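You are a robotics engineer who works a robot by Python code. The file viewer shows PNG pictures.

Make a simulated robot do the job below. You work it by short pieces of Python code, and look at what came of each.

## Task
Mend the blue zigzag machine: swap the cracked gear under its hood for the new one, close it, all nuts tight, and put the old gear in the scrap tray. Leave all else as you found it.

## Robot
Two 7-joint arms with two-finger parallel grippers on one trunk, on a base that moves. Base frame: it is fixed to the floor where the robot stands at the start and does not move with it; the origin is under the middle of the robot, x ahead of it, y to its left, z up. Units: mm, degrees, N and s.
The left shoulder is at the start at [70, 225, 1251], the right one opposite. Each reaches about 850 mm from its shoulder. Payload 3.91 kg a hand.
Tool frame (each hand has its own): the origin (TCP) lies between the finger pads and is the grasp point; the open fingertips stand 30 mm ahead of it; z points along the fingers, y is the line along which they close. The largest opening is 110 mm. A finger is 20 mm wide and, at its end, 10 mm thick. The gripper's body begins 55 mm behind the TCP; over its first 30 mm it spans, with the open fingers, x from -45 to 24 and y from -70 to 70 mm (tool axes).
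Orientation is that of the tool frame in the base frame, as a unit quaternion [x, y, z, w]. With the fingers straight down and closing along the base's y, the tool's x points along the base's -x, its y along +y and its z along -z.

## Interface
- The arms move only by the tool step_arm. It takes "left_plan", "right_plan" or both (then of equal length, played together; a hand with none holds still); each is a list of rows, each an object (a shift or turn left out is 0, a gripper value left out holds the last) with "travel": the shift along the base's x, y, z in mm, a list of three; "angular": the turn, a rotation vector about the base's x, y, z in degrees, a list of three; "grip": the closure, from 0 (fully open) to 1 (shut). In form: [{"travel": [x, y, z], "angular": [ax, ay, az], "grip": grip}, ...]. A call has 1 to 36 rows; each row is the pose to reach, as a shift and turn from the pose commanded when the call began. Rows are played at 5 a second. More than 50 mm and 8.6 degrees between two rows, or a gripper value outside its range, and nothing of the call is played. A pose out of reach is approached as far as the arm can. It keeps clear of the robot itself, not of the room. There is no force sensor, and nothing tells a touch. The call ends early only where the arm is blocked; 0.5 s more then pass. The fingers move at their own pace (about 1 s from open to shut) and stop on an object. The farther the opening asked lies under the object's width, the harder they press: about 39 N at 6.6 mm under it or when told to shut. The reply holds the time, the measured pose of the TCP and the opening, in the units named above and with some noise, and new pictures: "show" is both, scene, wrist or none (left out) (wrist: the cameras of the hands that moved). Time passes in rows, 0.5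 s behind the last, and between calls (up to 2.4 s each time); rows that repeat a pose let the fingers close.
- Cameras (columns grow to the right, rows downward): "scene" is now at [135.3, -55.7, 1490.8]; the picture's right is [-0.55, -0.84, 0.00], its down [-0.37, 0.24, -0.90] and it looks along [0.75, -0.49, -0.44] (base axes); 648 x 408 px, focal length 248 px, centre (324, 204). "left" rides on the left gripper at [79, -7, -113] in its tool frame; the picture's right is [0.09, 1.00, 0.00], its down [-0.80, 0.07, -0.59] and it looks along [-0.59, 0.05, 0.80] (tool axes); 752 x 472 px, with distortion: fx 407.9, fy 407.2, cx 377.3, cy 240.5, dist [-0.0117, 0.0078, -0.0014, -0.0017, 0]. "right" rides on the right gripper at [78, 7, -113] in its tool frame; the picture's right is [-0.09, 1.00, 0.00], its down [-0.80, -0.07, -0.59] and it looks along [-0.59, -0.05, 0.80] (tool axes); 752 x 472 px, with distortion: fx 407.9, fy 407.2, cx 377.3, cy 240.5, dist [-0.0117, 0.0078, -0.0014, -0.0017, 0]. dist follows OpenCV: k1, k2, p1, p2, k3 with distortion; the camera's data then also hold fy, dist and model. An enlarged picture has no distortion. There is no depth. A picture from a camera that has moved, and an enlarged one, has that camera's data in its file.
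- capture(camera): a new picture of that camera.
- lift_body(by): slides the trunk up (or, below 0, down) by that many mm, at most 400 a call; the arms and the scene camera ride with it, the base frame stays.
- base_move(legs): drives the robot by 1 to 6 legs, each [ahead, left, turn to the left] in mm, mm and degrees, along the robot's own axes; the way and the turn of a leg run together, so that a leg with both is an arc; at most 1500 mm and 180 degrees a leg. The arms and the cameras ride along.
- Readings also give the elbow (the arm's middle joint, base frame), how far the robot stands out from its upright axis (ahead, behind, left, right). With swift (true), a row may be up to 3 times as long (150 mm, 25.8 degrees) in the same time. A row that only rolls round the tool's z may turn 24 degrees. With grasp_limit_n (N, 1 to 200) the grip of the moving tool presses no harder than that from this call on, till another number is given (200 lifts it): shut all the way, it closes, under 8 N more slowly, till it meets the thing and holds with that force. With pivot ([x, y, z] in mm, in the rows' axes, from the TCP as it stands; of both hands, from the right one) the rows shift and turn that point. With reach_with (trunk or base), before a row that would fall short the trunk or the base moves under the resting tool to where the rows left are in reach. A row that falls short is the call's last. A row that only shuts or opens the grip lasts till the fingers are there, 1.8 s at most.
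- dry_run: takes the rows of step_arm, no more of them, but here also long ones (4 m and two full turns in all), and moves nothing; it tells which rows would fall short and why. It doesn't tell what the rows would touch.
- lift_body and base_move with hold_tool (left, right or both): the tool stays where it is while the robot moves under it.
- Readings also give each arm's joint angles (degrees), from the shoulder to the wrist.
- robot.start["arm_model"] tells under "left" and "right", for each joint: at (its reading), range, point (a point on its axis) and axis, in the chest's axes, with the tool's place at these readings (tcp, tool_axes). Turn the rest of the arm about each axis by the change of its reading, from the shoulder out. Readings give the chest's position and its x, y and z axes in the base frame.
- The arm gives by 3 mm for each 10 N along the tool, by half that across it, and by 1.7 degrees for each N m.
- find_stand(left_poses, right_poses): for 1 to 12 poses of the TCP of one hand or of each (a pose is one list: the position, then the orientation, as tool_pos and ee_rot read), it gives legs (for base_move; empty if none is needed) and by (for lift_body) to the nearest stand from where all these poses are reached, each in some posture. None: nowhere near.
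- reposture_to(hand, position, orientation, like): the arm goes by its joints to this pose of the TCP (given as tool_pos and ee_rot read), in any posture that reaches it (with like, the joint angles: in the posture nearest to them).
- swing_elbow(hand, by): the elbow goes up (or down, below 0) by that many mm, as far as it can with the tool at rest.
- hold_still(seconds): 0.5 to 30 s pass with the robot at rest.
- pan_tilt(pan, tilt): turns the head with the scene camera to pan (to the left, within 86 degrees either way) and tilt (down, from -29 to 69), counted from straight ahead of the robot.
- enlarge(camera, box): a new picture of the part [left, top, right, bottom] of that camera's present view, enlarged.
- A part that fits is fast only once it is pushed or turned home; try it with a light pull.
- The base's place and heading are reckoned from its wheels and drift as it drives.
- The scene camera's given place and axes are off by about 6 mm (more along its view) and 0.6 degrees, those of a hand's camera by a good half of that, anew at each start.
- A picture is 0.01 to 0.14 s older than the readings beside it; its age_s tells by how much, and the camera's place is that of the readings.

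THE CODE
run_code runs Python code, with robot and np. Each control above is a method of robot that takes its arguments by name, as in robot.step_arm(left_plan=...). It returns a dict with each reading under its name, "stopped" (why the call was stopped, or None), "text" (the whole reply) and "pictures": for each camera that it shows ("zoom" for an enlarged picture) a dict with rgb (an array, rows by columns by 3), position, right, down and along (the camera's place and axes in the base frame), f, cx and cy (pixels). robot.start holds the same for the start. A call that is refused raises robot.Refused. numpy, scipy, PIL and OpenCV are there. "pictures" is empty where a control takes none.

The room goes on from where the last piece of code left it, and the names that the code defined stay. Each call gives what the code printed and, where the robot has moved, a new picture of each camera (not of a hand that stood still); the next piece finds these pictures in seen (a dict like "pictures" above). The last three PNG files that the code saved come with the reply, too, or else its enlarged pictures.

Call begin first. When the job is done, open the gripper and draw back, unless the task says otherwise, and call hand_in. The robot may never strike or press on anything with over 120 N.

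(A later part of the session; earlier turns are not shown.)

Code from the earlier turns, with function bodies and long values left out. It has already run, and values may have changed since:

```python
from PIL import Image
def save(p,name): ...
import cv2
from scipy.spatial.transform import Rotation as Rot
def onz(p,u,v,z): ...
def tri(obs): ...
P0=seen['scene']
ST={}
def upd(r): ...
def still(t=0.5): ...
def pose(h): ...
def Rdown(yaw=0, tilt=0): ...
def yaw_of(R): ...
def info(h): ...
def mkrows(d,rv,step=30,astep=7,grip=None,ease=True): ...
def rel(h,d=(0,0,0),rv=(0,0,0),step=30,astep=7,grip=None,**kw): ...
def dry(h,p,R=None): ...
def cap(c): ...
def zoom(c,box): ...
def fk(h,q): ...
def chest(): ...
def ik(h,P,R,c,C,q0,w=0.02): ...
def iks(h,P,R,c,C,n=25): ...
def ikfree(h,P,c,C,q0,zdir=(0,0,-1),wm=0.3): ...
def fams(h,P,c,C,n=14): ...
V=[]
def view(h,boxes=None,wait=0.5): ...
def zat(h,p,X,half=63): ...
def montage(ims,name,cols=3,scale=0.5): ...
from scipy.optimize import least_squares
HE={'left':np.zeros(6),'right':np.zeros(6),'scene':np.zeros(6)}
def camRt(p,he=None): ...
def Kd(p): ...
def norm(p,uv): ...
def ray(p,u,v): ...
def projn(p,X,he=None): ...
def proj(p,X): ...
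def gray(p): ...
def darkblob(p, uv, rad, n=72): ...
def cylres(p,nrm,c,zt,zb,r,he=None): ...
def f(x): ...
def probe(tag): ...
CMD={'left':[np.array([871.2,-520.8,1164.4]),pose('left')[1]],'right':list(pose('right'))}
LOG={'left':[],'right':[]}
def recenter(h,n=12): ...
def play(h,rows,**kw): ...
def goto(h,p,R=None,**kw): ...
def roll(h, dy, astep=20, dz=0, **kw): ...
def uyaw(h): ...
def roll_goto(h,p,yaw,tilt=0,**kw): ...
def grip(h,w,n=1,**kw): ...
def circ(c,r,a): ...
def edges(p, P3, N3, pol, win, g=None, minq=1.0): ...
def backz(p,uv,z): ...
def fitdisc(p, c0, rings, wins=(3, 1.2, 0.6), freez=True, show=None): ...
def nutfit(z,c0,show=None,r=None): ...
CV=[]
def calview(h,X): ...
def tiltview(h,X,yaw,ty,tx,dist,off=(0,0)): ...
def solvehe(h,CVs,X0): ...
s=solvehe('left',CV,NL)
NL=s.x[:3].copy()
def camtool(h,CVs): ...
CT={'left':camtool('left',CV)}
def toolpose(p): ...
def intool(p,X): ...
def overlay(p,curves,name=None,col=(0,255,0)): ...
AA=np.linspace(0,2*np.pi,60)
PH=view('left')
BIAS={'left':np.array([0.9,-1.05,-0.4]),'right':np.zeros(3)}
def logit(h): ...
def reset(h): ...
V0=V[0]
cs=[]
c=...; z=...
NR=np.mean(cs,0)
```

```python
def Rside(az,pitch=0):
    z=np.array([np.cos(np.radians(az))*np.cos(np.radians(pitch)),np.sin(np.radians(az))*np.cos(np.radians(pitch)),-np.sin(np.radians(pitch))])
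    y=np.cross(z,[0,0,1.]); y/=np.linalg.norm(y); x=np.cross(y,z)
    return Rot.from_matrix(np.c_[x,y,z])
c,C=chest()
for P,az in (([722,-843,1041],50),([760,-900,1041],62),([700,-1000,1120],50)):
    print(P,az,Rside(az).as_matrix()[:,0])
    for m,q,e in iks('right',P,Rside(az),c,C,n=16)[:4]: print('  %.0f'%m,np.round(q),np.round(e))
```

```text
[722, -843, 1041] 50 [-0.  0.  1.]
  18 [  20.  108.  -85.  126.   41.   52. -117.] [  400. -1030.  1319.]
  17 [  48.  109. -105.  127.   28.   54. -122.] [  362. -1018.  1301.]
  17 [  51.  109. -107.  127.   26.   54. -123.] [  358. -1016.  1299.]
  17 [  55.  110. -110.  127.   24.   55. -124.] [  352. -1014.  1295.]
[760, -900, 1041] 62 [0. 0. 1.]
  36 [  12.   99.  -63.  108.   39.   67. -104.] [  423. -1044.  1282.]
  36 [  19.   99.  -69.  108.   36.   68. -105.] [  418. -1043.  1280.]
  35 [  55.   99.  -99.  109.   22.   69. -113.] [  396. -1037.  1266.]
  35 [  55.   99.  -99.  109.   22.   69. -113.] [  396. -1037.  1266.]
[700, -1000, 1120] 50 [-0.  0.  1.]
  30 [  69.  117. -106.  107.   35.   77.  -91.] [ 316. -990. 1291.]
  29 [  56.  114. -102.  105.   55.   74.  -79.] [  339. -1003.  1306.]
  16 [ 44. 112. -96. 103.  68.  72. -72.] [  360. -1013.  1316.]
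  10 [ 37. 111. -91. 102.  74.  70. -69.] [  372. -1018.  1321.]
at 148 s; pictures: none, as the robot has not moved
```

```python
q0=np.array(ST['right_joint angles']);q1=np.array([69,117,-106,107,35,77,-91.])
for t in np.linspace(0,1,7):
    p,R,pts=fk('right',q0+(q1-q0)*t); print(np.round(C@p+c),np.round(C@pts[5]+c),np.round(C@pts[3]+c))
r=upd(robot.reposture_to(hand='right',position=[700,-1000,1120],orientation=Rside(50).as_quat().tolist(),like=q1.tolist()))
print(r['text']); reset('right')
```

```text
[ 717. -971. 1264.] [ 717. -971. 1454.] [ 421. -902. 1502.]
[  721. -1005.  1244.] [  681. -1046.  1425.] [ 382. -919. 1475.]
[  722. -1028.  1222.] [  644. -1104.  1378.] [ 350. -935. 1441.]
[  721. -1039.  1198.] [  614. -1143.  1317.] [ 327. -950. 1403.]
[  717. -1038.  1173.] [  595. -1161.  1249.] [ 315. -965. 1363.]
[  712. -1024.  1147.] [  585. -1161.  1181.] [ 311. -978. 1324.]
[ 703. -999. 1121.] [  582. -1145.  1120.] [ 317. -991. 1289.]
time_s: 151.6
left_tool_pos: [906.0, -742.0, 1124.5]
left_ee_rot: [-0.177, 0.984, 0.001, 0.001]
left_width: 64.1
left_joint angles: [139.5, -13.0, -126.6, 82.4, -44.7, 53.2, -132.9]
left_elbow: [782.4, -453.6, 1465.0]
right_tool_pos: [699.7, -999.7, 1118.4]
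right_ee_rot: [0.642, 0.296, 0.64, -0.3]
right_width: 110.0
right_joint angles: [66.4, 117.9, -105.1, 108.1, 36.7, 76.4, -90.8]
right_elbow: [314.4, -989.9, 1296.3]
trunk travel left (down, up): [-747.0, 193.0]
robot x, y, heading: [487.8, -521.6, -15.4]
stands out: [512.0, 265.0, 288.0, 630.0]
chest position: [491.0, -523.2, 1251.9]
chest axes: [[0.9652, -0.2616, -0.0028], [0.2616, 0.9652, 0.0029], [0.0019, -0.0035, 1.0]]
head pan, tilt: [10.0, 47.9]
at 152 s; pictures: scene, right
```

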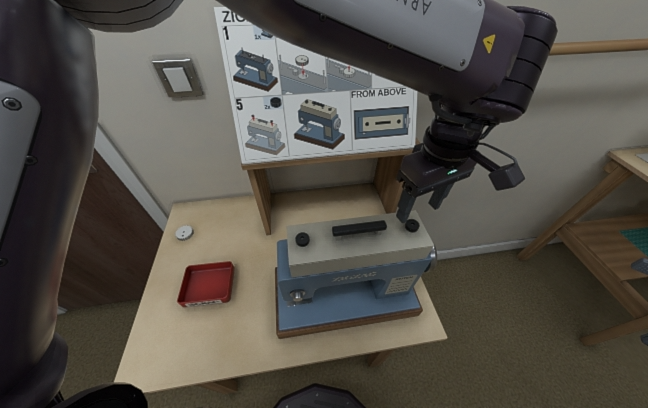

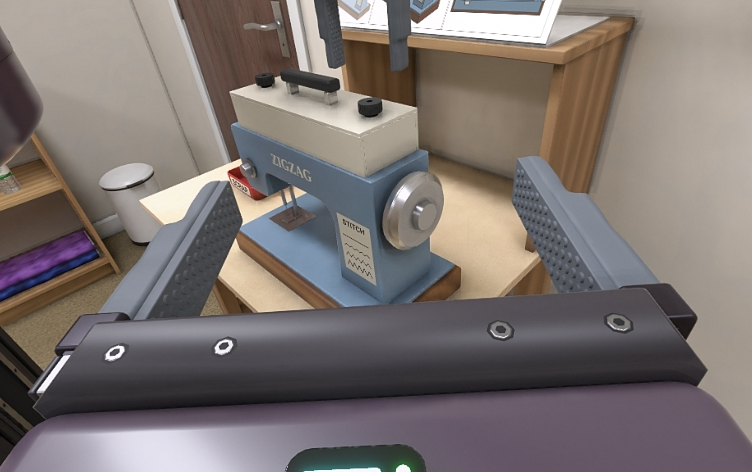

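```python
print(dry('right',[752,-850,1040],Rside(48,-16)))
goto('right',[752,-850,1040],Rside(48,-16)); info('right')
grip('left',42)
goto('left',NR+[0,0,40],Rdown(20)); info('left')
def side(X,half=63,name=None):
    p=cap('right'); p['hand']='right'; z=zat('right',p,X,half)
    if name: save(z,name)
    return z
p=view('left'); z=zat('left',p,NR); c,e=nutfit(z,NR); print(c,intool(z,c),e)
side(NR,name='a.png');
```

```text
every row is in reach
right p [ 754.7 -851.1 1040.8] yaw -132.0 z [36.8 40.9] w 110.0 q [63.1, 91.4, -128.6, 115.4, 59.6, 55.0, -106.7] elb [421.7, -1044.5, 1238.9] stop None
left p [ 903.5 -742.6 1097. ] yaw 20.1 z [-0.   0.1] w 42.1 q [136.9, -13.6, -127.0, 83.4, -43.9, 49.9, -131.7] elb [791.0, -454.6, 1454.9] stop None
[ 903.92 -743.44 1060.02] [-0.83  0.37 38.59] 0.03570750622072505
at 156 s; pictures: scene, right, left, a.png
```

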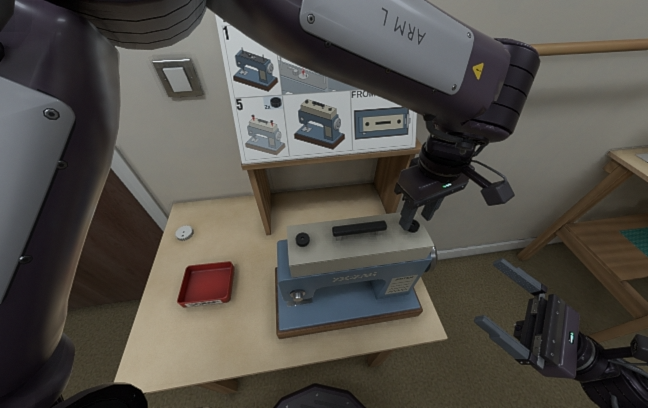

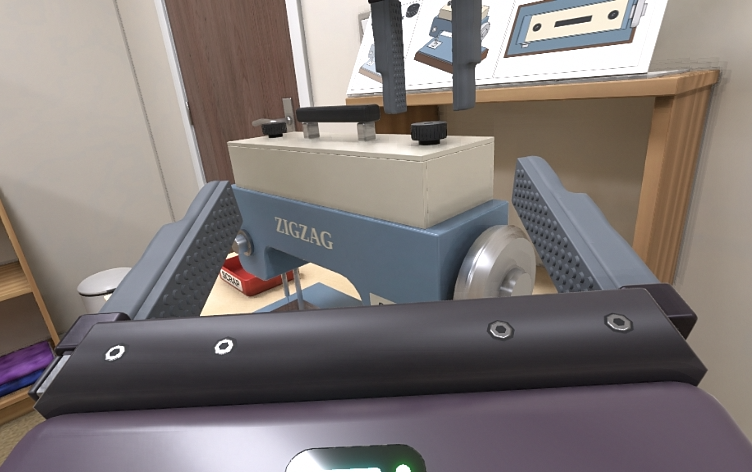

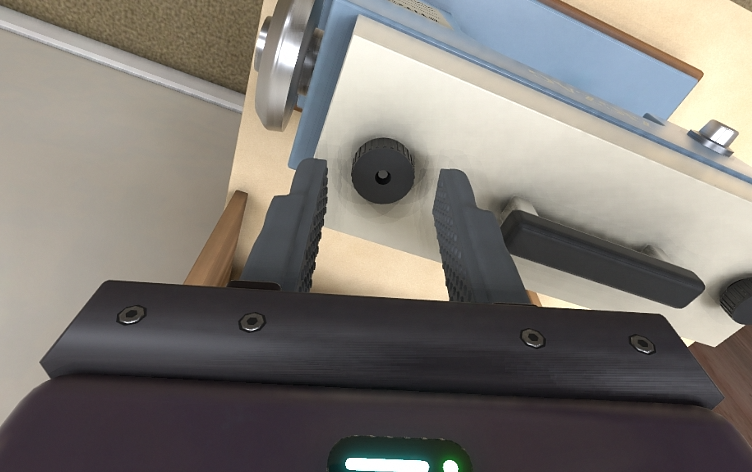

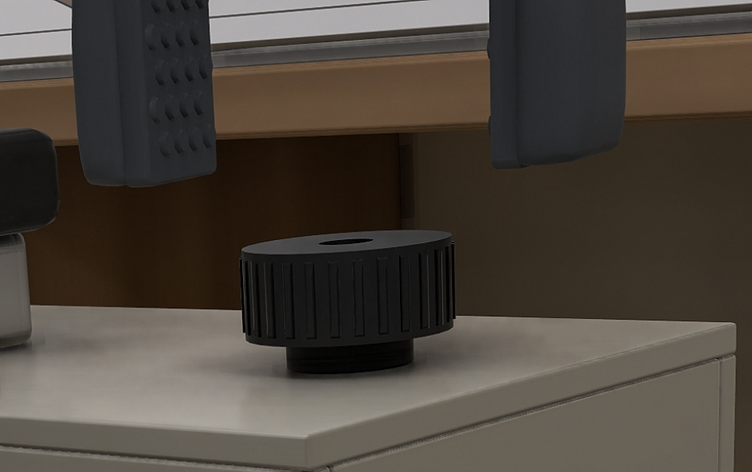

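```python
def tool2world(h,v): return CMD[h][1].apply(v)
def nutmeas(X,show=None,r=None):
    p=view('left'); z=zat('left',p,X); c,e=nutfit(z,X,show=show,r=r); return c,intool(z,c),e,z
goto('left',NR+[0,0,18.5],Rdown(20),step=10)
c,t,e,z=nutmeas(NR); print(c,t,e)
s0=side(NR,half=40)
grip('left',0); info('left')
c,t,e,z1=nutmeas(NR); print(c,t,e)
s1=side(NR,half=40)
roll('left',30,astep=6); info('left')
c,t,e,z2=nutmeas(NR); print(c,t,e)
s2=side(NR,half=40)
montage([s0['rgb'],s1['rgb'],s2['rgb'],z['rgb'],z1['rgb'],z2['rgb']],'a.png',scale=0.66)
```

```text
[ 907.05 -743.62 1060.34] [-1.16 -0.27 17.85] 0.03627437987256288
left p [ 904.4 -741.1 1078.8] yaw 20.3 z [ 0.2 -0.2] w 24.4 q [134.6, -13.6, -127.6, 84.2, -43.0, 47.1, -131.0] elb [802.1, -459.3, 1445.8] stop None
[ 907.16 -742.69 1059.33] [-0.99 -0.15 18.96] 0.028141425350115767
left p [ 903.7 -741.9 1078.1] yaw 50.2 z [ 0.2 -0.1] w 23.1 q [130.6, -12.0, -122.8, 82.3, -52.2, 44.2, -106.8] elb [812.8, -456.2, 1430.7] stop None
[ 905.85 -742.77 1058.84] [-2.09 -0.13 19.38] 0.030578029152329655
at 161 s; pictures: scene, left, a.png
```

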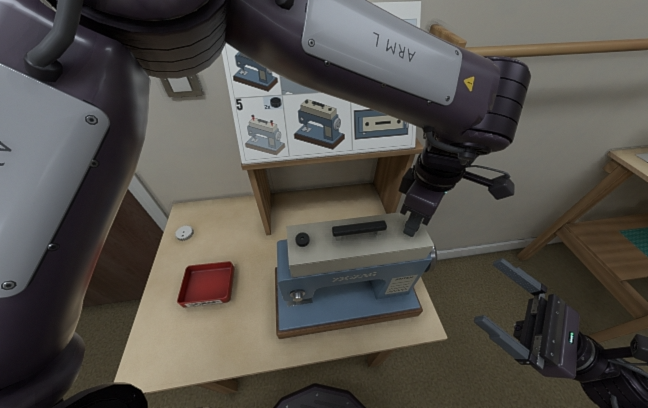

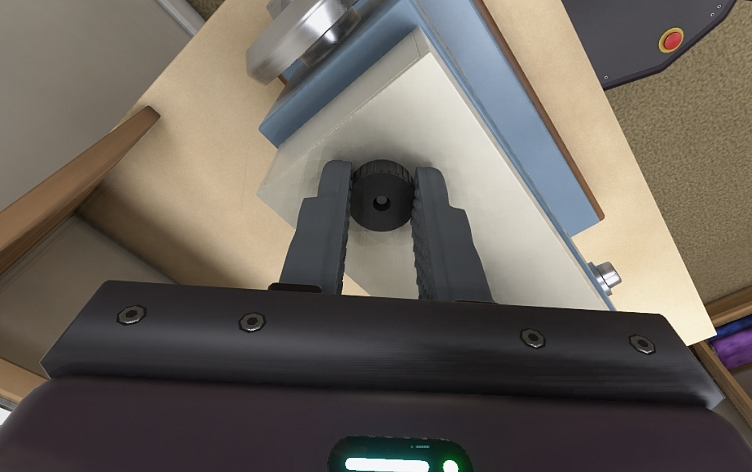

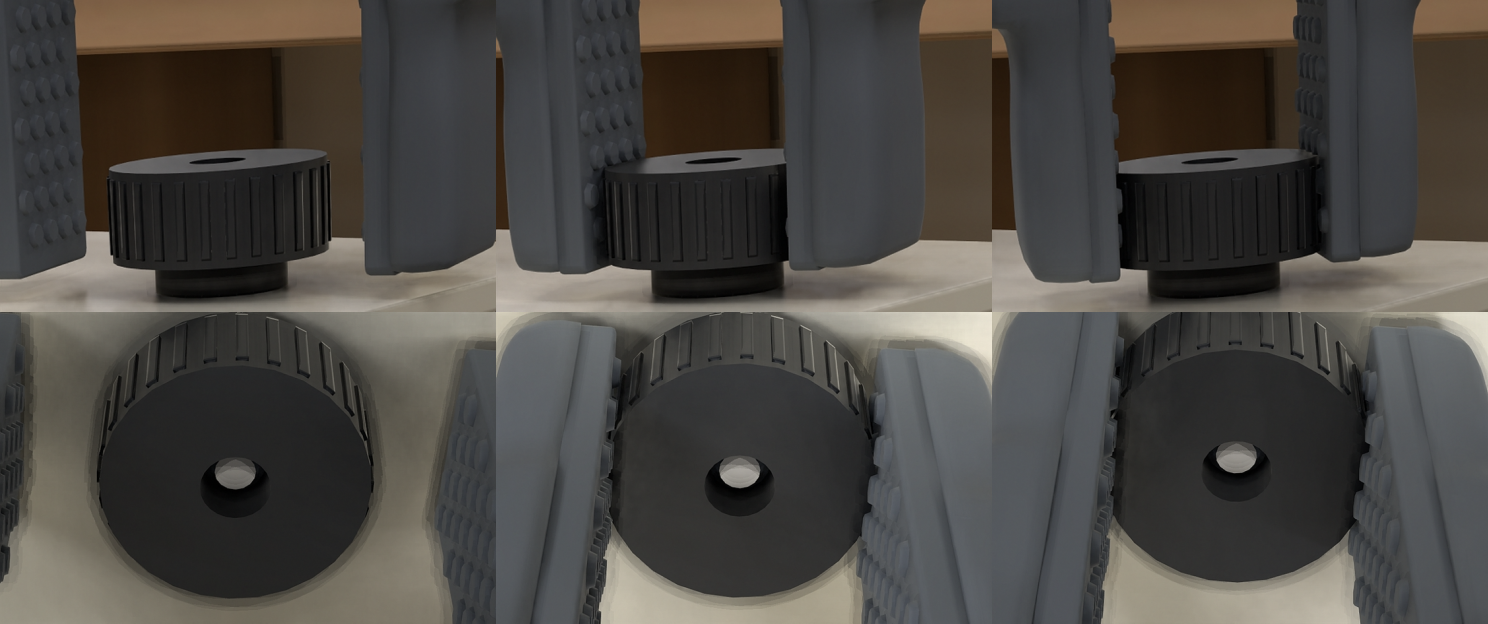

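```python
grip('left',42)
def offs(X,r=None):
    c,t,e,z=nutmeas(X,r=r); w=CMD['left'][1].apply(t); return t,w,e,c
res=[]
for yaw in (50,95,140,185,230,275,300,255,210,165,120,75,30,10):
    roll('left',yaw-uyaw('left')); t,w,e,c=offs(NR); res.append((yaw,t,w))
    print(yaw,'tool',t,'world',w,'abs',c,round(e,3),ST['left_joint angles'],ST['chest position'])
print(np.mean([r[1] for r in res],0),np.mean([r[2] for r in res],0))
```

```text
50 tool [-1.05 -0.13 17.59] world [  0.77   0.72 -17.59] abs [ 905.97 -742.77 1059.68] 0.036 [130.6, -12.2, -122.9, 82.1, -52.2, 44.3, -106.9] [492.3, -522.5, 1253.1]
95 tool [-0.79 -0.38 17.77] world [  0.31   0.82 -17.77] abs [ 906.88 -742.17 1059.77] 0.036 [124.4, -10.4, -115.7, 79.0, -64.7, 38.8, -69.4] [492.3, -522.6, 1253.1]
140 tool [-1.09 -1.29 17.88] world [ -0.     1.68 -17.88] abs [ 906.16 -742.24 1057.5 ] 0.039 [120.0, -9.7, -110.7, 76.0, -72.3, 34.9, -29.2] [492.4, -522.4, 1252.1]
185 tool [ 0.29 -1.06 17.52] world [  0.19   1.09 -17.52] abs [ 905.53 -743.19 1059.6 ] 0.031 [120.4, -9.7, -111.3, 76.4, -71.3, 35.6, 16.3] [492.4, -522.3, 1252.4]
230 tool [ 0.14 -0.29 17.72] world [ -0.13   0.29 -17.72] abs [ 906.41 -743.41 1059.71] 0.04 [120.9, -9.3, -111.7, 77.1, -70.3, 35.9, 62.1] [492.4, -522.3, 1251.8]
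275 tool [ 0.62  0.2  17.6 ] world [  0.14   0.64 -17.6 ] abs [ 905.09 -744.32 1059.88] 0.04 [119.6, -8.9, -110.2, 76.7, -72.2, 34.1, 106.2] [492.4, -522.4, 1252.2]
300 tool [ 0.23  0.33 17.86] world [  0.17   0.36 -17.86] abs [ 905.4  -742.97 1060.82] 0.035 [120.7, -9.2, -111.4, 77.0, -70.7, 35.6, 131.9] [492.4, -522.4, 1251.7]
255 tool [ 0.78  0.08 18.11] world [  0.28   0.74 -18.11] abs [ 904.52 -742.35 1058.64] 0.039 [126.3, -10.8, -118.0, 79.8, -60.9, 41.1, 92.7] [492.3, -522.4, 1252.1]
210 tool [-0.27 -0.81 16.86] world [ -0.64   0.57 -16.86] abs [ 905.24 -742.92 1059.48] 0.035 [132.3, -13.0, -125.3, 82.4, -48.0, 46.5, 55.4] [491.8, -522.7, 1251.4]
165 tool [-0.32 -0.82 17.71] world [ -0.09   0.88 -17.71] abs [ 905.32 -742.57 1059.76] 0.041 [133.2, -13.7, -126.2, 82.5, -46.6, 47.4, 11.4] [491.7, -522.8, 1251.5]
120 tool [-0.47 -0.24 18.12] world [ -0.02   0.53 -18.12] abs [ 905.03 -741.9  1059.  ] 0.033 [133.5, -13.7, -126.2, 82.7, -46.6, 47.3, -33.5] [491.7, -522.8, 1251.2]
75 tool [-1.31  0.21 18.44] world [  0.13   1.32 -18.44] abs [ 905.2  -742.98 1059.93] 0.034 [134.4, -14.1, -127.3, 83.4, -44.1, 47.4, -76.8] [492.5, -522.7, 1252.6]
30 tool [-0.99  1.27 17.52] world [  0.22   1.6  -17.52] abs [ 905.74 -742.69 1059.9 ] 0.035 [133.2, -13.4, -125.9, 83.0, -46.7, 46.3, -123.5] [492.5, -522.7, 1252.3]
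10 tool [-0.74  0.86 17.89] world [  0.58   0.98 -17.89] abs [ 904.71 -742.54 1059.53] 0.034 [135.4, -14.1, -128.2, 84.1, -41.7, 47.8, -140.6] [491.8, -523.7, 1251.6]
[-0.35 -0.15 17.76] [  0.14   0.87 -17.76]
at 182 s; pictures: scene, left, 379_zoom.png, 383_zoom.png, 387_zoom.png
```

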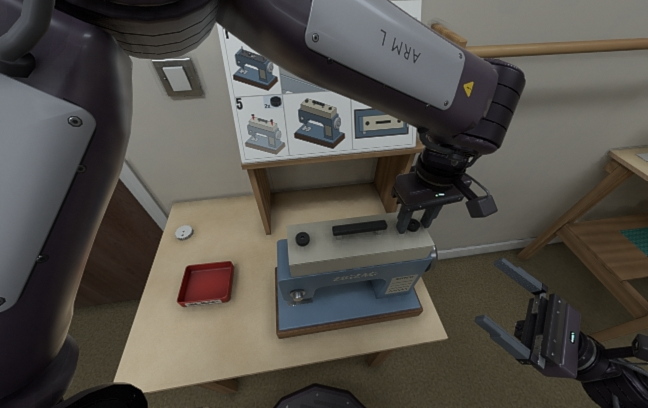

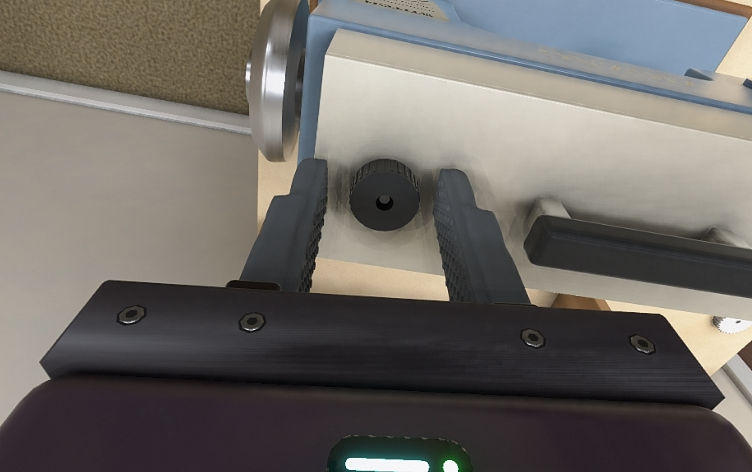

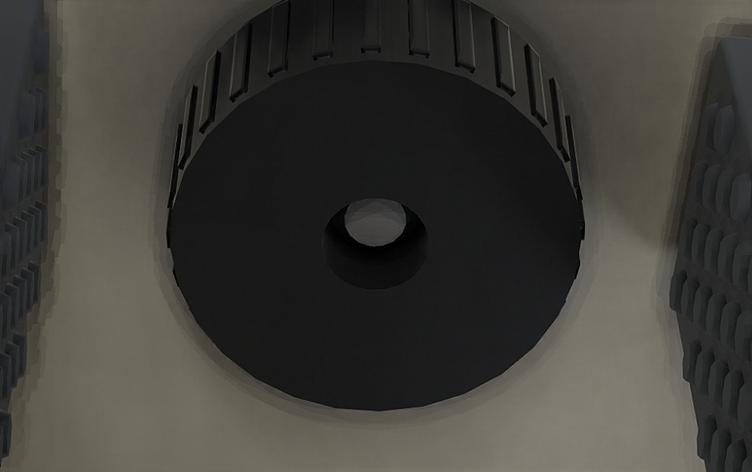

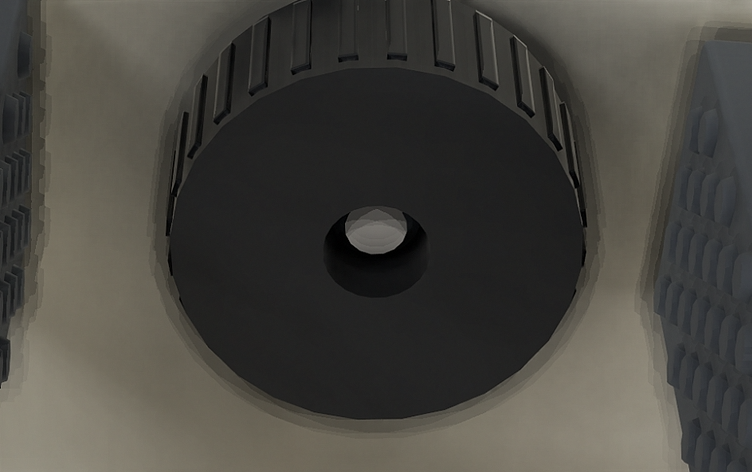

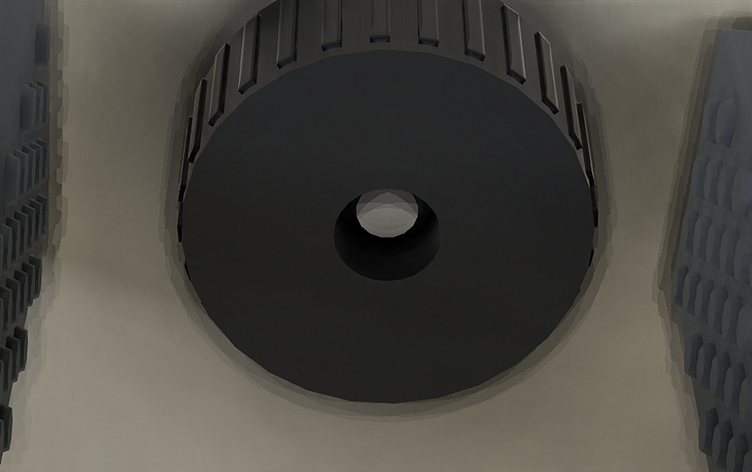

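```python
rel('left',(0.15,0.87,0.5))
SB=None
def sidebox(X,half=50,up=8):
    p=cap('right'); p['hand']='right'; u,v=proj(p,np.array(X)+[0,0,up]); hh=half*472/752
    return [u-half,v-hh,u+half,v+hh]
SBR=sidebox(NR,up=-2)
def sview(b):
    z=dict(zoom('right',b)); z['hand']='right'; return z
SS=[sview(SBR)]
def stroke(dy,dz,w_open=40,astep=12,back=True,**kw):
    grip('left',0,**kw); w0=ST['left_width']
    r=roll('left',dy,astep=astep,dz=dz); 
    print('stroke',dy,'w',w0,ST['left_width'],'yaw cmd %.1f meas %.1f'%(yaw_of(CMD['left'][1]),yaw_of(pose('left')[1])),'q7',ST['left_joint angles'][6],r['stopped'])
    if r['stopped']: return r
    if back:
        grip('left',w_open)
        r=roll('left',-dy,astep=22)
    return r
r=stroke(280,0.7)
SS.append(sview(SBR))
t,w,e,c=offs(NR); print(t,w,e,c)
montage([s['rgb'] for s in SS],'a.png',cols=2,scale=1)
```

```text
stroke 280 w 23.1 23.1 yaw cmd -70.0 meas -69.8 q7 122.0 None
[-0.33 -0.58 18.05] [  0.43  -0.51 -18.05] 0.03528714570544489 [ 905.81 -743.67 1059.54]
at 194 s; pictures: scene, a.png
```

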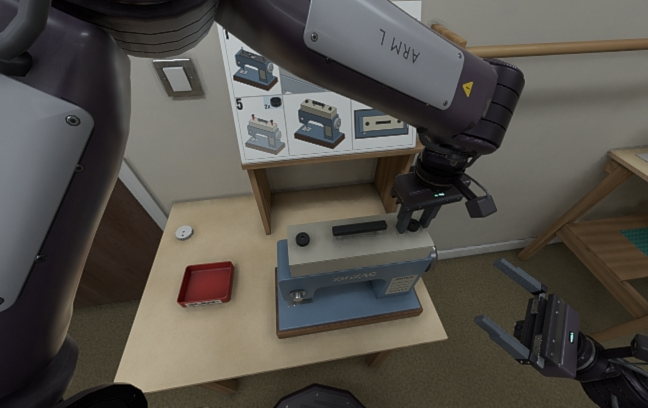

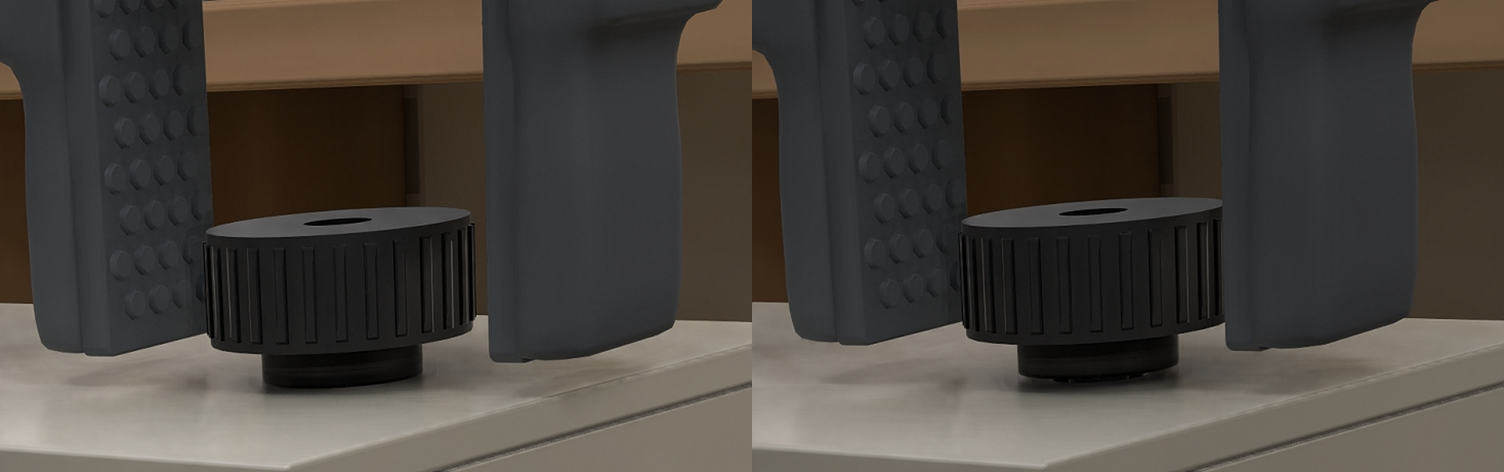

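```python
def tmatch(ref,cur,box,sx=25,sy=(150,20)):
    x0,y0,x1,y1=box; T=gray(ref)[y0:y1,x0:x1].astype(np.float32)
    X0=max(0,x0-sx);Y0=max(0,y0-sy[0]); I=gray(cur)[Y0:y1+sy[1],X0:x1+sx].astype(np.float32)
    M=cv2.matchTemplate(I,T,cv2.TM_CCOEFF_NORMED); j,i=np.unravel_index(M.argmax(),M.shape)
    def sub(a,b,c): return 0.5*(a-c)/(a-2*b+c) if a-2*b+c!=0 else 0
    dx=sub(*M[j,i-1:i+2]) if 0<i<M.shape[1]-1 else 0; dy=sub(*M[j-1:j+2,i]) if 0<j<M.shape[0]-1 else 0
    return np.array([X0+i+dx-x0,Y0+j+dy-y0]),M.max()
def riseR(cur):
    a,qa=tmatch(SS[0],cur,(285,212,395,238)); b,qb=tmatch(SS[0],cur,(200,440,400,470),sy=(10,2))
    return 'rise %.2f side %.2f (q %.2f) hood px %s (q %.2f)'%(-(a[1])/10.2,a[0]/10.2,qa,b,qb)
print(riseR(SS[1]))
for k in range(3):
    r=stroke(280,0.97)
    if r['stopped']: break
    SS.append(sview(SBR)); t,w,e,c=offs(NR+[0,0,k+2]); print(riseR(SS[-1]),t,w,round(e,3))
montage([s['rgb'] for s in SS[-4:]],'a.png',cols=2,scale=0.8)
```

```text
rise 0.97 side 0.40 (q 0.98) hood px [ 4.03 -1.45] (q 0.99)
stroke 280 w 24.0 23.0 yaw cmd -70.0 meas -69.8 q7 122.6 None
rise 1.78 side 0.18 (q 0.95) hood px [ 3.98 -1.95] (q 1.00) [-0.29 -0.23 18.43] [  0.32  -0.18 -18.43] 0.043
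stroke 280 w 24.2 24.0 yaw cmd -70.0 meas -69.8 q7 122.1 None
rise 2.53 side 0.13 (q 0.92) hood px [ 1.64 -1.79] (q 0.99) [-0.35 -0.71 17.92] [  0.47  -0.63 -17.92] 0.034
stroke 280 w 24.6 24.6 yaw cmd -70.0 meas -70.0 q7 122.3 None
rise 3.36 side -0.18 (q 0.86) hood px [ 0.4  -2.32] (q 0.99) [-0.51 -0.06 18.36] [  0.51   0.03 -18.36] 0.035
at 228 s; pictures: scene, a.png
```

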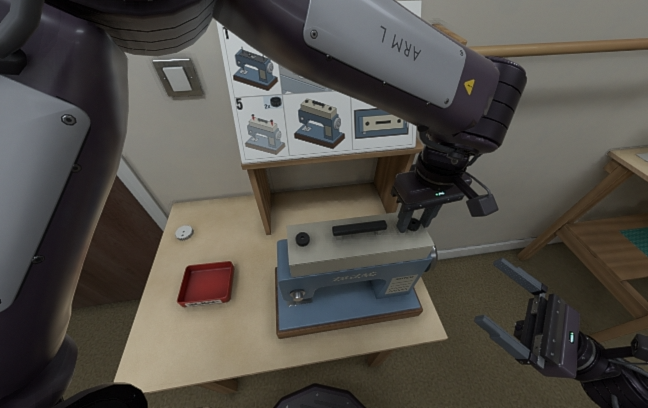

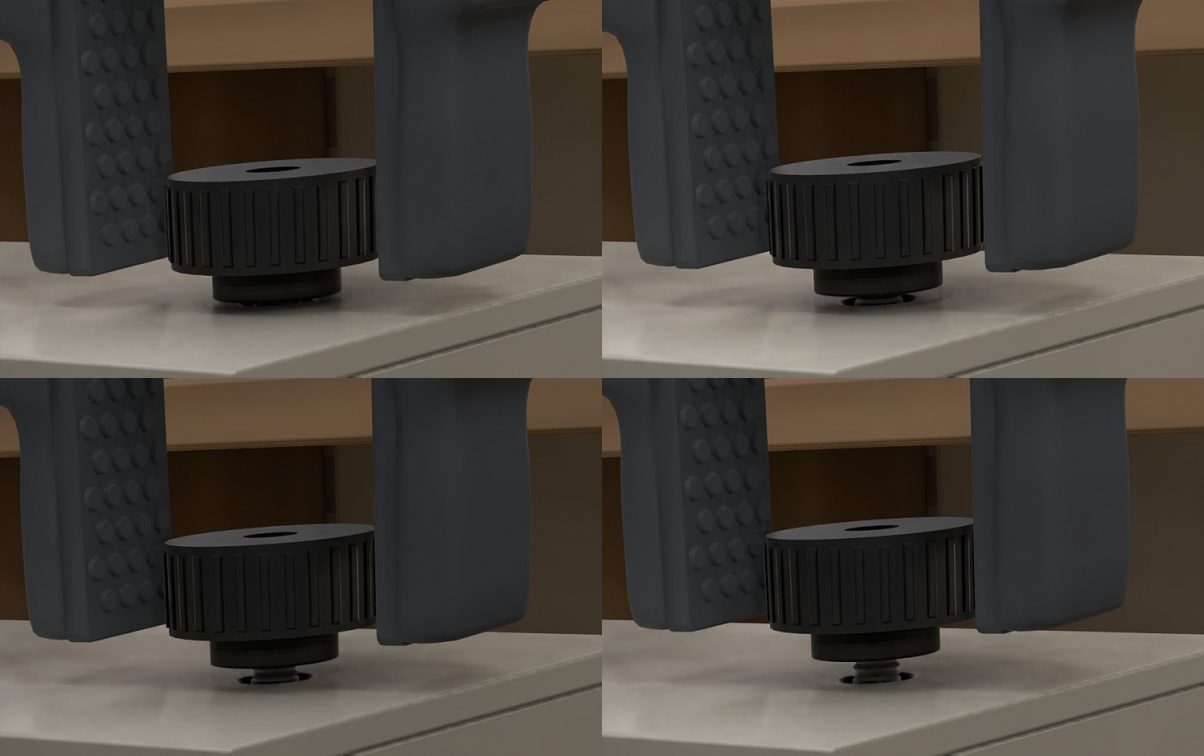

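```python
def riseR(cur,prev):
    a,qa=tmatch(prev[0],cur,prev[1],sy=(30,20)); b,qb=tmatch(SS[0],cur,(200,440,400,470),sy=(10,2))
    return a,qa,b
rel('left',(0.3,-0.2,-0.3))
box=np.array([285,212,395,238])+[-2,-34,-2,-34]; tot=3.36
for k in range(5):
    r=stroke(280,0.78)
    if r['stopped']: break
    SS.append(sview(SBR)); a,qa,b=riseR(SS[-1],(SS[-2],tuple(box))); box=box+np.round([a[0],a[1],a[0],a[1]]).astype(int); tot-=a[1]/10.2
    t,w,e,c=offs(NR+[0,0,tot]); print('d %.2f tot %.2f side %.2f q %.2f'%(-a[1]/10.2,tot,a[0]/10.2,qa),b,t,w,round(e,3))
    if -a[1]/10.2<0.5: break
montage([s['rgb'] for s in SS[-4:]],'a.png',cols=2,scale=0.8)
```

```text
stroke 280 w 24.5 24.5 yaw cmd -70.0 meas -69.5 q7 122.9 None
d 0.77 tot 4.13 side 0.08 q 0.98 [ 1.23 -1.84] [-0.01  0.11 19.04] [ -0.01   0.11 -19.04] 0.031
stroke 280 w 23.7 23.3 yaw cmd -70.0 meas -69.8 q7 122.5 None
d 0.29 tot 4.42 side -0.22 q 0.99 [-0.36 -3.73] [-0.36 -0.19 19.08] [  0.39  -0.12 -19.08] 0.037
at 251 s; pictures: scene, a.png
```

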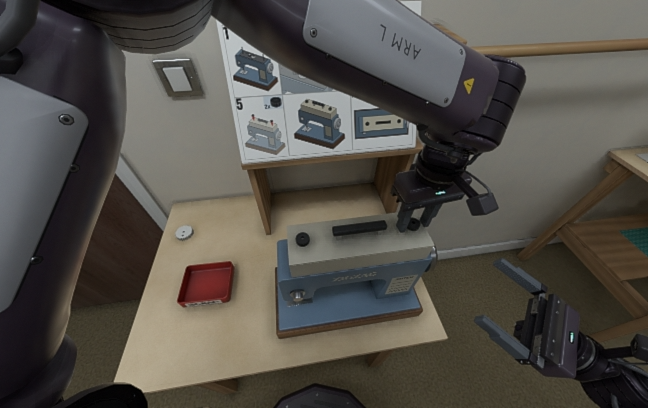

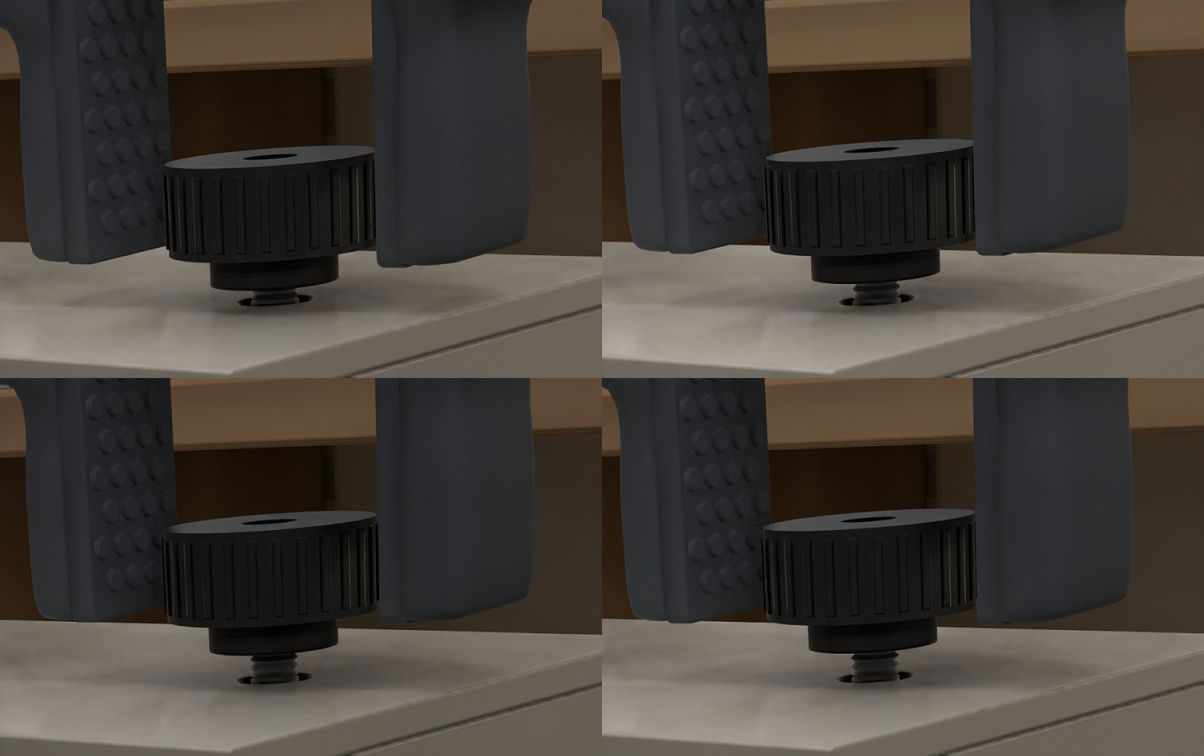

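```python
rel('left',(0.2,0,-0.8))
grip('left',0,grasp_limit_n=15); print(ST['left_width'])
roll('left',40,astep=10,dz=0.5)
rel('left',(0,0,3),step=1.5)
s1=sview(SBR); print(nutmeas(NR+[0,0,8])[1])
save(s1,'a.png')
c,C=chest()
for P in ([800,-150,785],[850,-140,785],[820,-270,830],[790,-330,785],[960,-250,800],[1050,-140,785],[960,-130,785]):
    print(P)
    for q,e,y,el,m in fams('left',P,c,C,n=10)[:3]: print('  m%.0f'%m,np.round(q),'yaw at q7=0: %.0f'%y,np.round(el))
```

```text
24.5
[ 0.28 -0.13 19.41]
[800, -150, 785]
  m26 [  6. 101. -66. 118. -30. -13.   0.] yaw at q7=0: -118 [ 698.  -34. 1292.]
  m19 [ 79.  -1. 128. 115.  59. -25.   0.] yaw at q7=0: -174 [ 901. -385. 1183.]
  m8 [155.  74. 139. 118. -22. -11.   0.] yaw at q7=0: -123 [ 735.  -51. 1311.]
[850, -140, 785]
  m34 [  6.  96. -57. 110. -39.  -9.   0.] yaw at q7=0: -117 [ 703.  -34. 1271.]
  m22 [ 80.  -1. 125. 108.  59. -19.   0.] yaw at q7=0: 180 [ 903. -385. 1191.]
  m3 [160.  80. 144. 110. -34.  -8.   0.] yaw at q7=0: -120 [ 722.  -42. 1286.]
[820, -270, 830]
  m15 [ 27.  88. -66. 129. -59. -25.   0.] yaw at q7=0: -138 [ 714.  -38. 1231.]
  m14 [-51. 109.   3. 130. -42. -19.   0.] yaw at q7=0: -146 [ 776.  -71. 1299.]
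  m1 [104. -13. 146. 130.  38. -18.   0.] yaw at q7=0: 176 [ 881. -452. 1310.]
[790, -330, 785]
  m18 [ 36.  74. -83. 126. -57. -36.   0.] yaw at q7=0: -145 [ 751.  -65. 1171.]
[960, -250, 800]
  m23 [ 62.  73. -93.  99. -61. -12.   0.] yaw at q7=0: -128 [ 780.  -74. 1202.]
  m10 [ 93. -13. 133. 101.  48.  -4.   0.] yaw at q7=0: 160 [ 888. -448. 1257.]
  m0 [-66. 132.   9. 103. -27.   4.   0.] yaw at q7=0: -151 [ 861. -158. 1318.]
[1050, -140, 785]
  m24 [ 64.  66. -95.  67. -60.   2.   0.] yaw at q7=0: -106 [ 806.  -96. 1192.]
  m21 [ 77.   6. 115.  66.  63.  -2.   0.] yaw at q7=0: 149 [ 906. -350. 1180.]
[960, -130, 785]
  m28 [ 44.  82. -79.  88. -56.  -5.   0.] yaw at q7=0: -110 [ 738.  -50. 1211.]
  m23 [ 80.   2. 119.  87.  61.  -9.   0.] yaw at q7=0: 164 [ 905. -373. 1190.]
  m2 [-64. 119.   2.  93. -25.  10.   0.] yaw at q7=0: -133 [ 820. -105. 1300.]
at 255 s; pictures: scene, left, a.png
```

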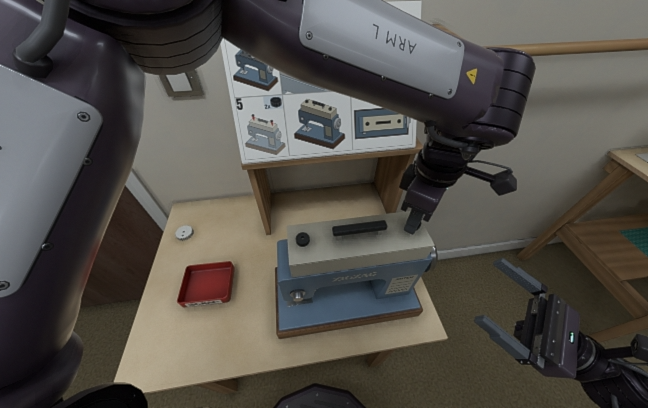

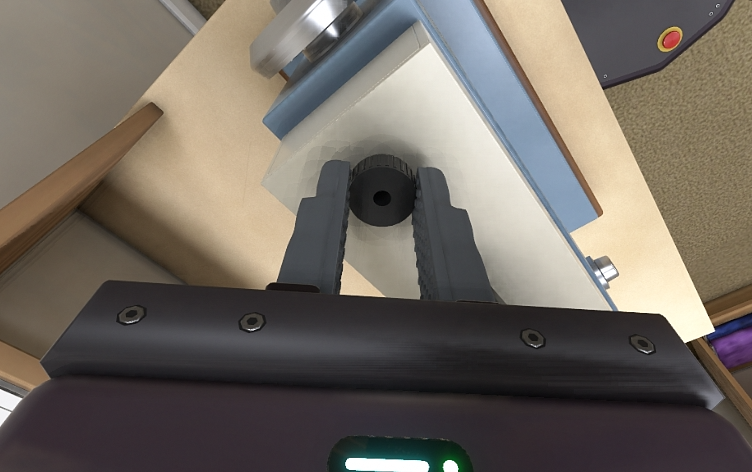

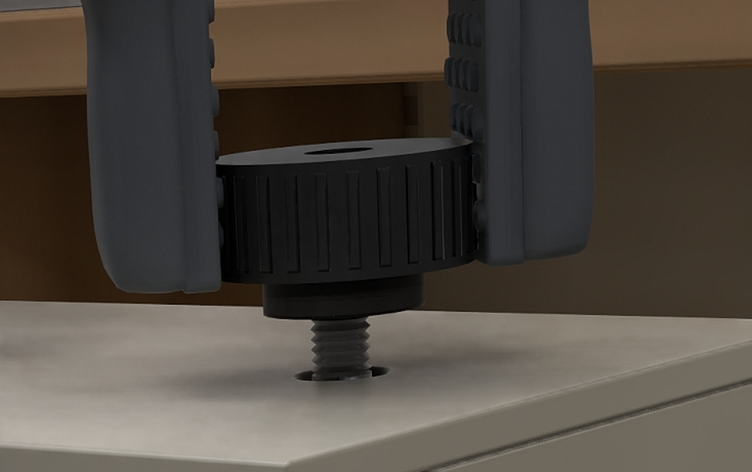

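```python
print(CMD['left'][0]); AXR=CMD['left'][0].copy()
rel('left',(0,0,12),step=4); s1=sview(sidebox(NR,up=6)); save(s1,'a.png')
rel('left',(0,0,40),step=15)
grip('left',0,grasp_limit_n=30)
roll('left',200-uyaw('left'))
print(robot.dry_run(left_plan=[{'travel':(np.array(P)-CMD['left'][0]).tolist()} for P in ([930,-330,1140],[960,-130,1100],[960,-130,790])])['text'])
```

```text
[ 905.76 -742.51 1085.61]
left hand would fall short: row 2, 3 (row 2: joint 3, 5 at its end (1 is at the shoulder); short by 196.0 mm and 0.0 degrees; another posture of the arm reaches the last pose; with reach_with the robot looks for a place from which the rows are in reach)
at 260 s; pictures: scene, left, a.png
```

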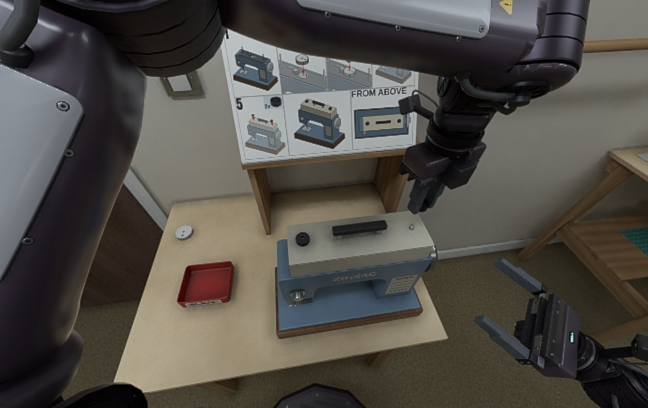

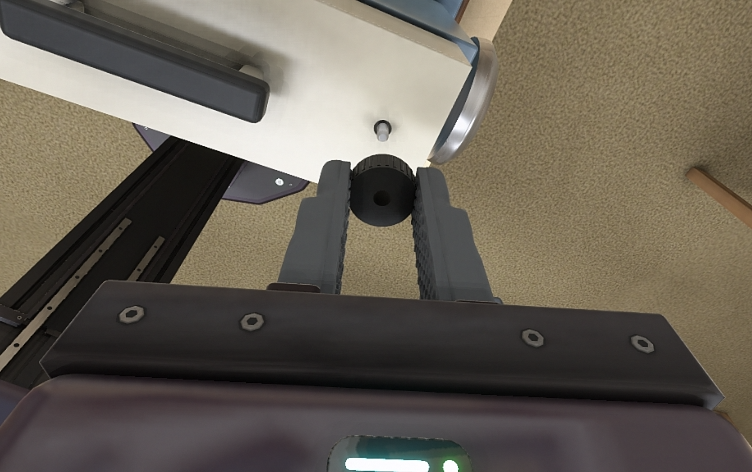

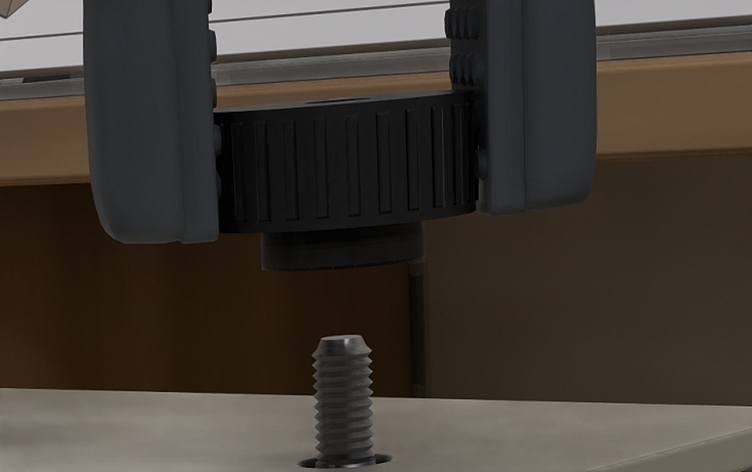

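```python
def drypath(h,pts,yaws=None):
    rows=[];p0,R0=CMD[h]
    for i,P in enumerate(pts):
        row={'travel':(np.array(P,float)-p0).tolist()}
        if yaws is not None: row['angular']=[0,0,float(yaws[i]-uyaw(h))]
        rows.append(row)
    return robot.dry_run(**{h+'_plan':rows})['text']
def trace(h,pts,dz=0):
    c,C=chest(); c=c+[0,0,dz]; q=np.array(ST[h+'_joint angles'],float)
    for a,b in zip(pts[:-1],pts[1:]):
        for t in (0.5,1):
            P=np.array(a)+(np.array(b)-np.array(a))*t
            q,e,y,el,m=ikfree(h,P,c,C,q); print(P,'e%.1f m%.0f'%(e,m),np.round(q),'y0 %.0f'%y,np.round(el))
info('left')
path=[[900,-560,1130],[930,-370,1110],[950,-330,950],[960,-200,860],[960,-130,790]]
print(drypath('left',path)); trace('left',[CMD['left'][0]]+path)
path=[[900,-560,1130],[960,-370,1120],[980,-330,950],[1000,-200,860],[1000,-130,790]]
print(drypath('left',path))
```

```text
left p [ 905.7 -740.7 1137.3] yaw -160.0 z [-0.4  0.2] w 24.1 q [130.1, -10.2, -113.3, 75.1, -70.6, 46.1, 30.2] elb [815.8, -450.3, 1431.5] stop None
every row is in reach
[ 902.88 -651.25 1133.81] e0.0 m21 [ 136.    6. -117.   98.  -63.   43.    0.] y0 164 [ 826. -365. 1461.]
[ 900. -560. 1130.] e0.0 m19 [ 139.   23. -118.  114.  -65.   38.    0.] y0 167 [ 827. -276. 1460.]
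[ 915. -465. 1120.] e0.0 m13 [ 143.   39. -125.  122.  -71.   34.    0.] y0 178 [ 813. -192. 1438.]
[ 930 -370 1110] e0.1 m5 [ 150.   55. -135.  125.  -79.   29.    0.] y0 -165 [ 780. -120. 1402.]
[ 940. -350. 1030.] e0.1 m6 [ 133.   62. -132.  124.  -78.   14.    0.] y0 -161 [ 800. -103. 1346.]
[ 950 -330  950] e0.0 m9 [ 112.   67. -123.  118.  -75.    1.    0.] y0 -154 [ 808.  -93. 1289.]
[ 955. -265.  905.] e0.1 m10 [  94.   78. -111.  112.  -74.   -6.    0.] y0 -139 [ 769.  -63. 1250.]
[ 960 -200  860] e0.0 m16 [ 70.  84. -93. 104. -68.  -7.   0.] y0 -124 [ 742.  -49. 1232.]
[ 960. -165.  825.] e0.0 m22 [ 56.  84. -84.  97. -62.  -7.   0.] y0 -117 [ 736.  -47. 1223.]
[ 960 -130  790] e0.0 m27 [ 45.  83. -79.  89. -57.  -5.   0.] y0 -110 [ 736.  -49. 1212.]
every row is in reach
at 260 s; pictures: scene
```

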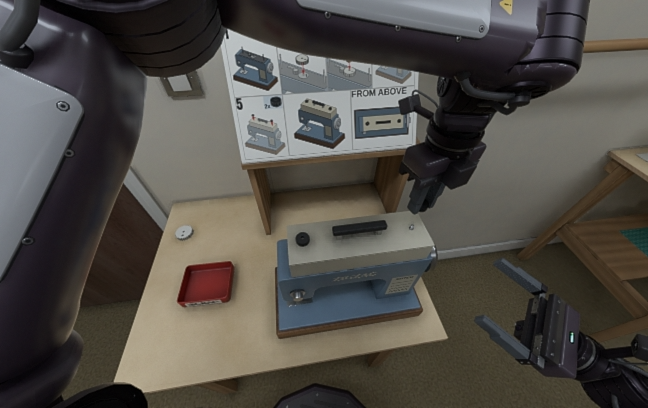

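```python
sc=seen['scene']
print('shelf FL',tri([(sc,243,168),(P0,246,103)]), tri([(sc,243,168),(P0,263,116)]))
print('board front foot',onz(sc,269,234,750), onz(P0,276,176,750))
print('shelf FR',tri([(sc,423,149),(P0,348,98)]))
path=[[900,-560,1130],[920,-375,1110],[930,-335,950],[950,-200,880],[960,-130,870]]
print(drypath('left',path,[240]*5))
save(P0,'a.png')
```

```text
shelf FL (array([1113.88, -366.33, 1110.8 ]), [47.2, 47.2]) (array([1092.9 , -391.18, 1088.4 ]), [8.65, 8.65])
board front foot [1134.47 -397.69  750.  ] [1168.38 -430.14  750.  ]
shelf FR (array([1122.39, -839.  , 1082.48]), [1.25, 1.25])
every row is in reach
at 260 s; pictures: scene, a.png
```

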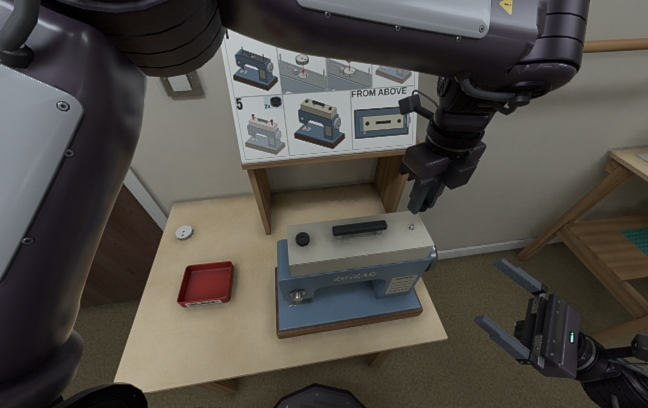

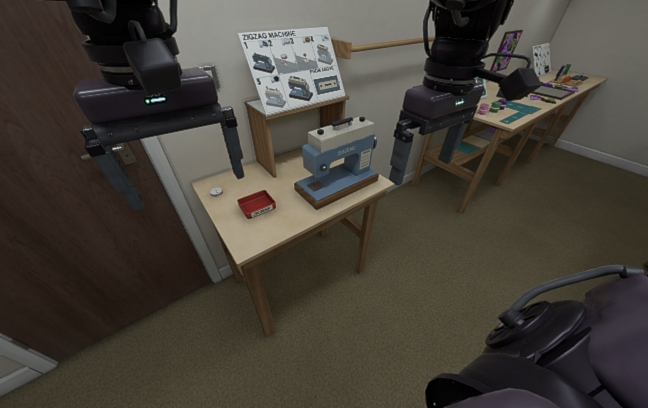

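```python
def follow(h,pts,step=35,**kw):
    P=[CMD[h][0]]+[np.array(p,float) for p in pts]; L=[]
    for a,b in zip(P[:-1],P[1:]):
        n=max(1,int(np.ceil(np.linalg.norm(b-a)/step)))
        L+=[a+(b-a)*i/n for i in range(1,n+1)]
    while L:
        p0=CMD[h][0]; r=play(h,[{'travel':(p-p0).tolist()} for p in L[:36]],**kw); L=L[36:]
        if r['stopped']: break
    return r
roll('left',240-uyaw('left'))
DOWN=[[900,-560,1130],[920,-375,1110],[930,-335,950],[950,-200,880]]
follow('left',DOWN); info('left'); T1=view('left')
follow('left',[[960,-130,850]]); info('left'); T2=view('left')
save(T1,'a.png')
```

```text
left p [ 948.  -198.8  882.3] yaw -120.0 z [-0.5 -0.3] w 0.0 q [109.4, 86.2, -130.5, 108.9, -69.7, -5.1, 6.4] elb [729.6, -42.0, 1248.6] stop None
left p [ 959.6 -127.7  850. ] yaw -120.0 z [-0.5 -0.4] w 0.0 q [104.9, 88.6, -131.0, 96.9, -64.3, -2.2, -7.3] elb [719.8, -40.1, 1242.3] stop None
at 268 s; pictures: scene, left, a.png
```

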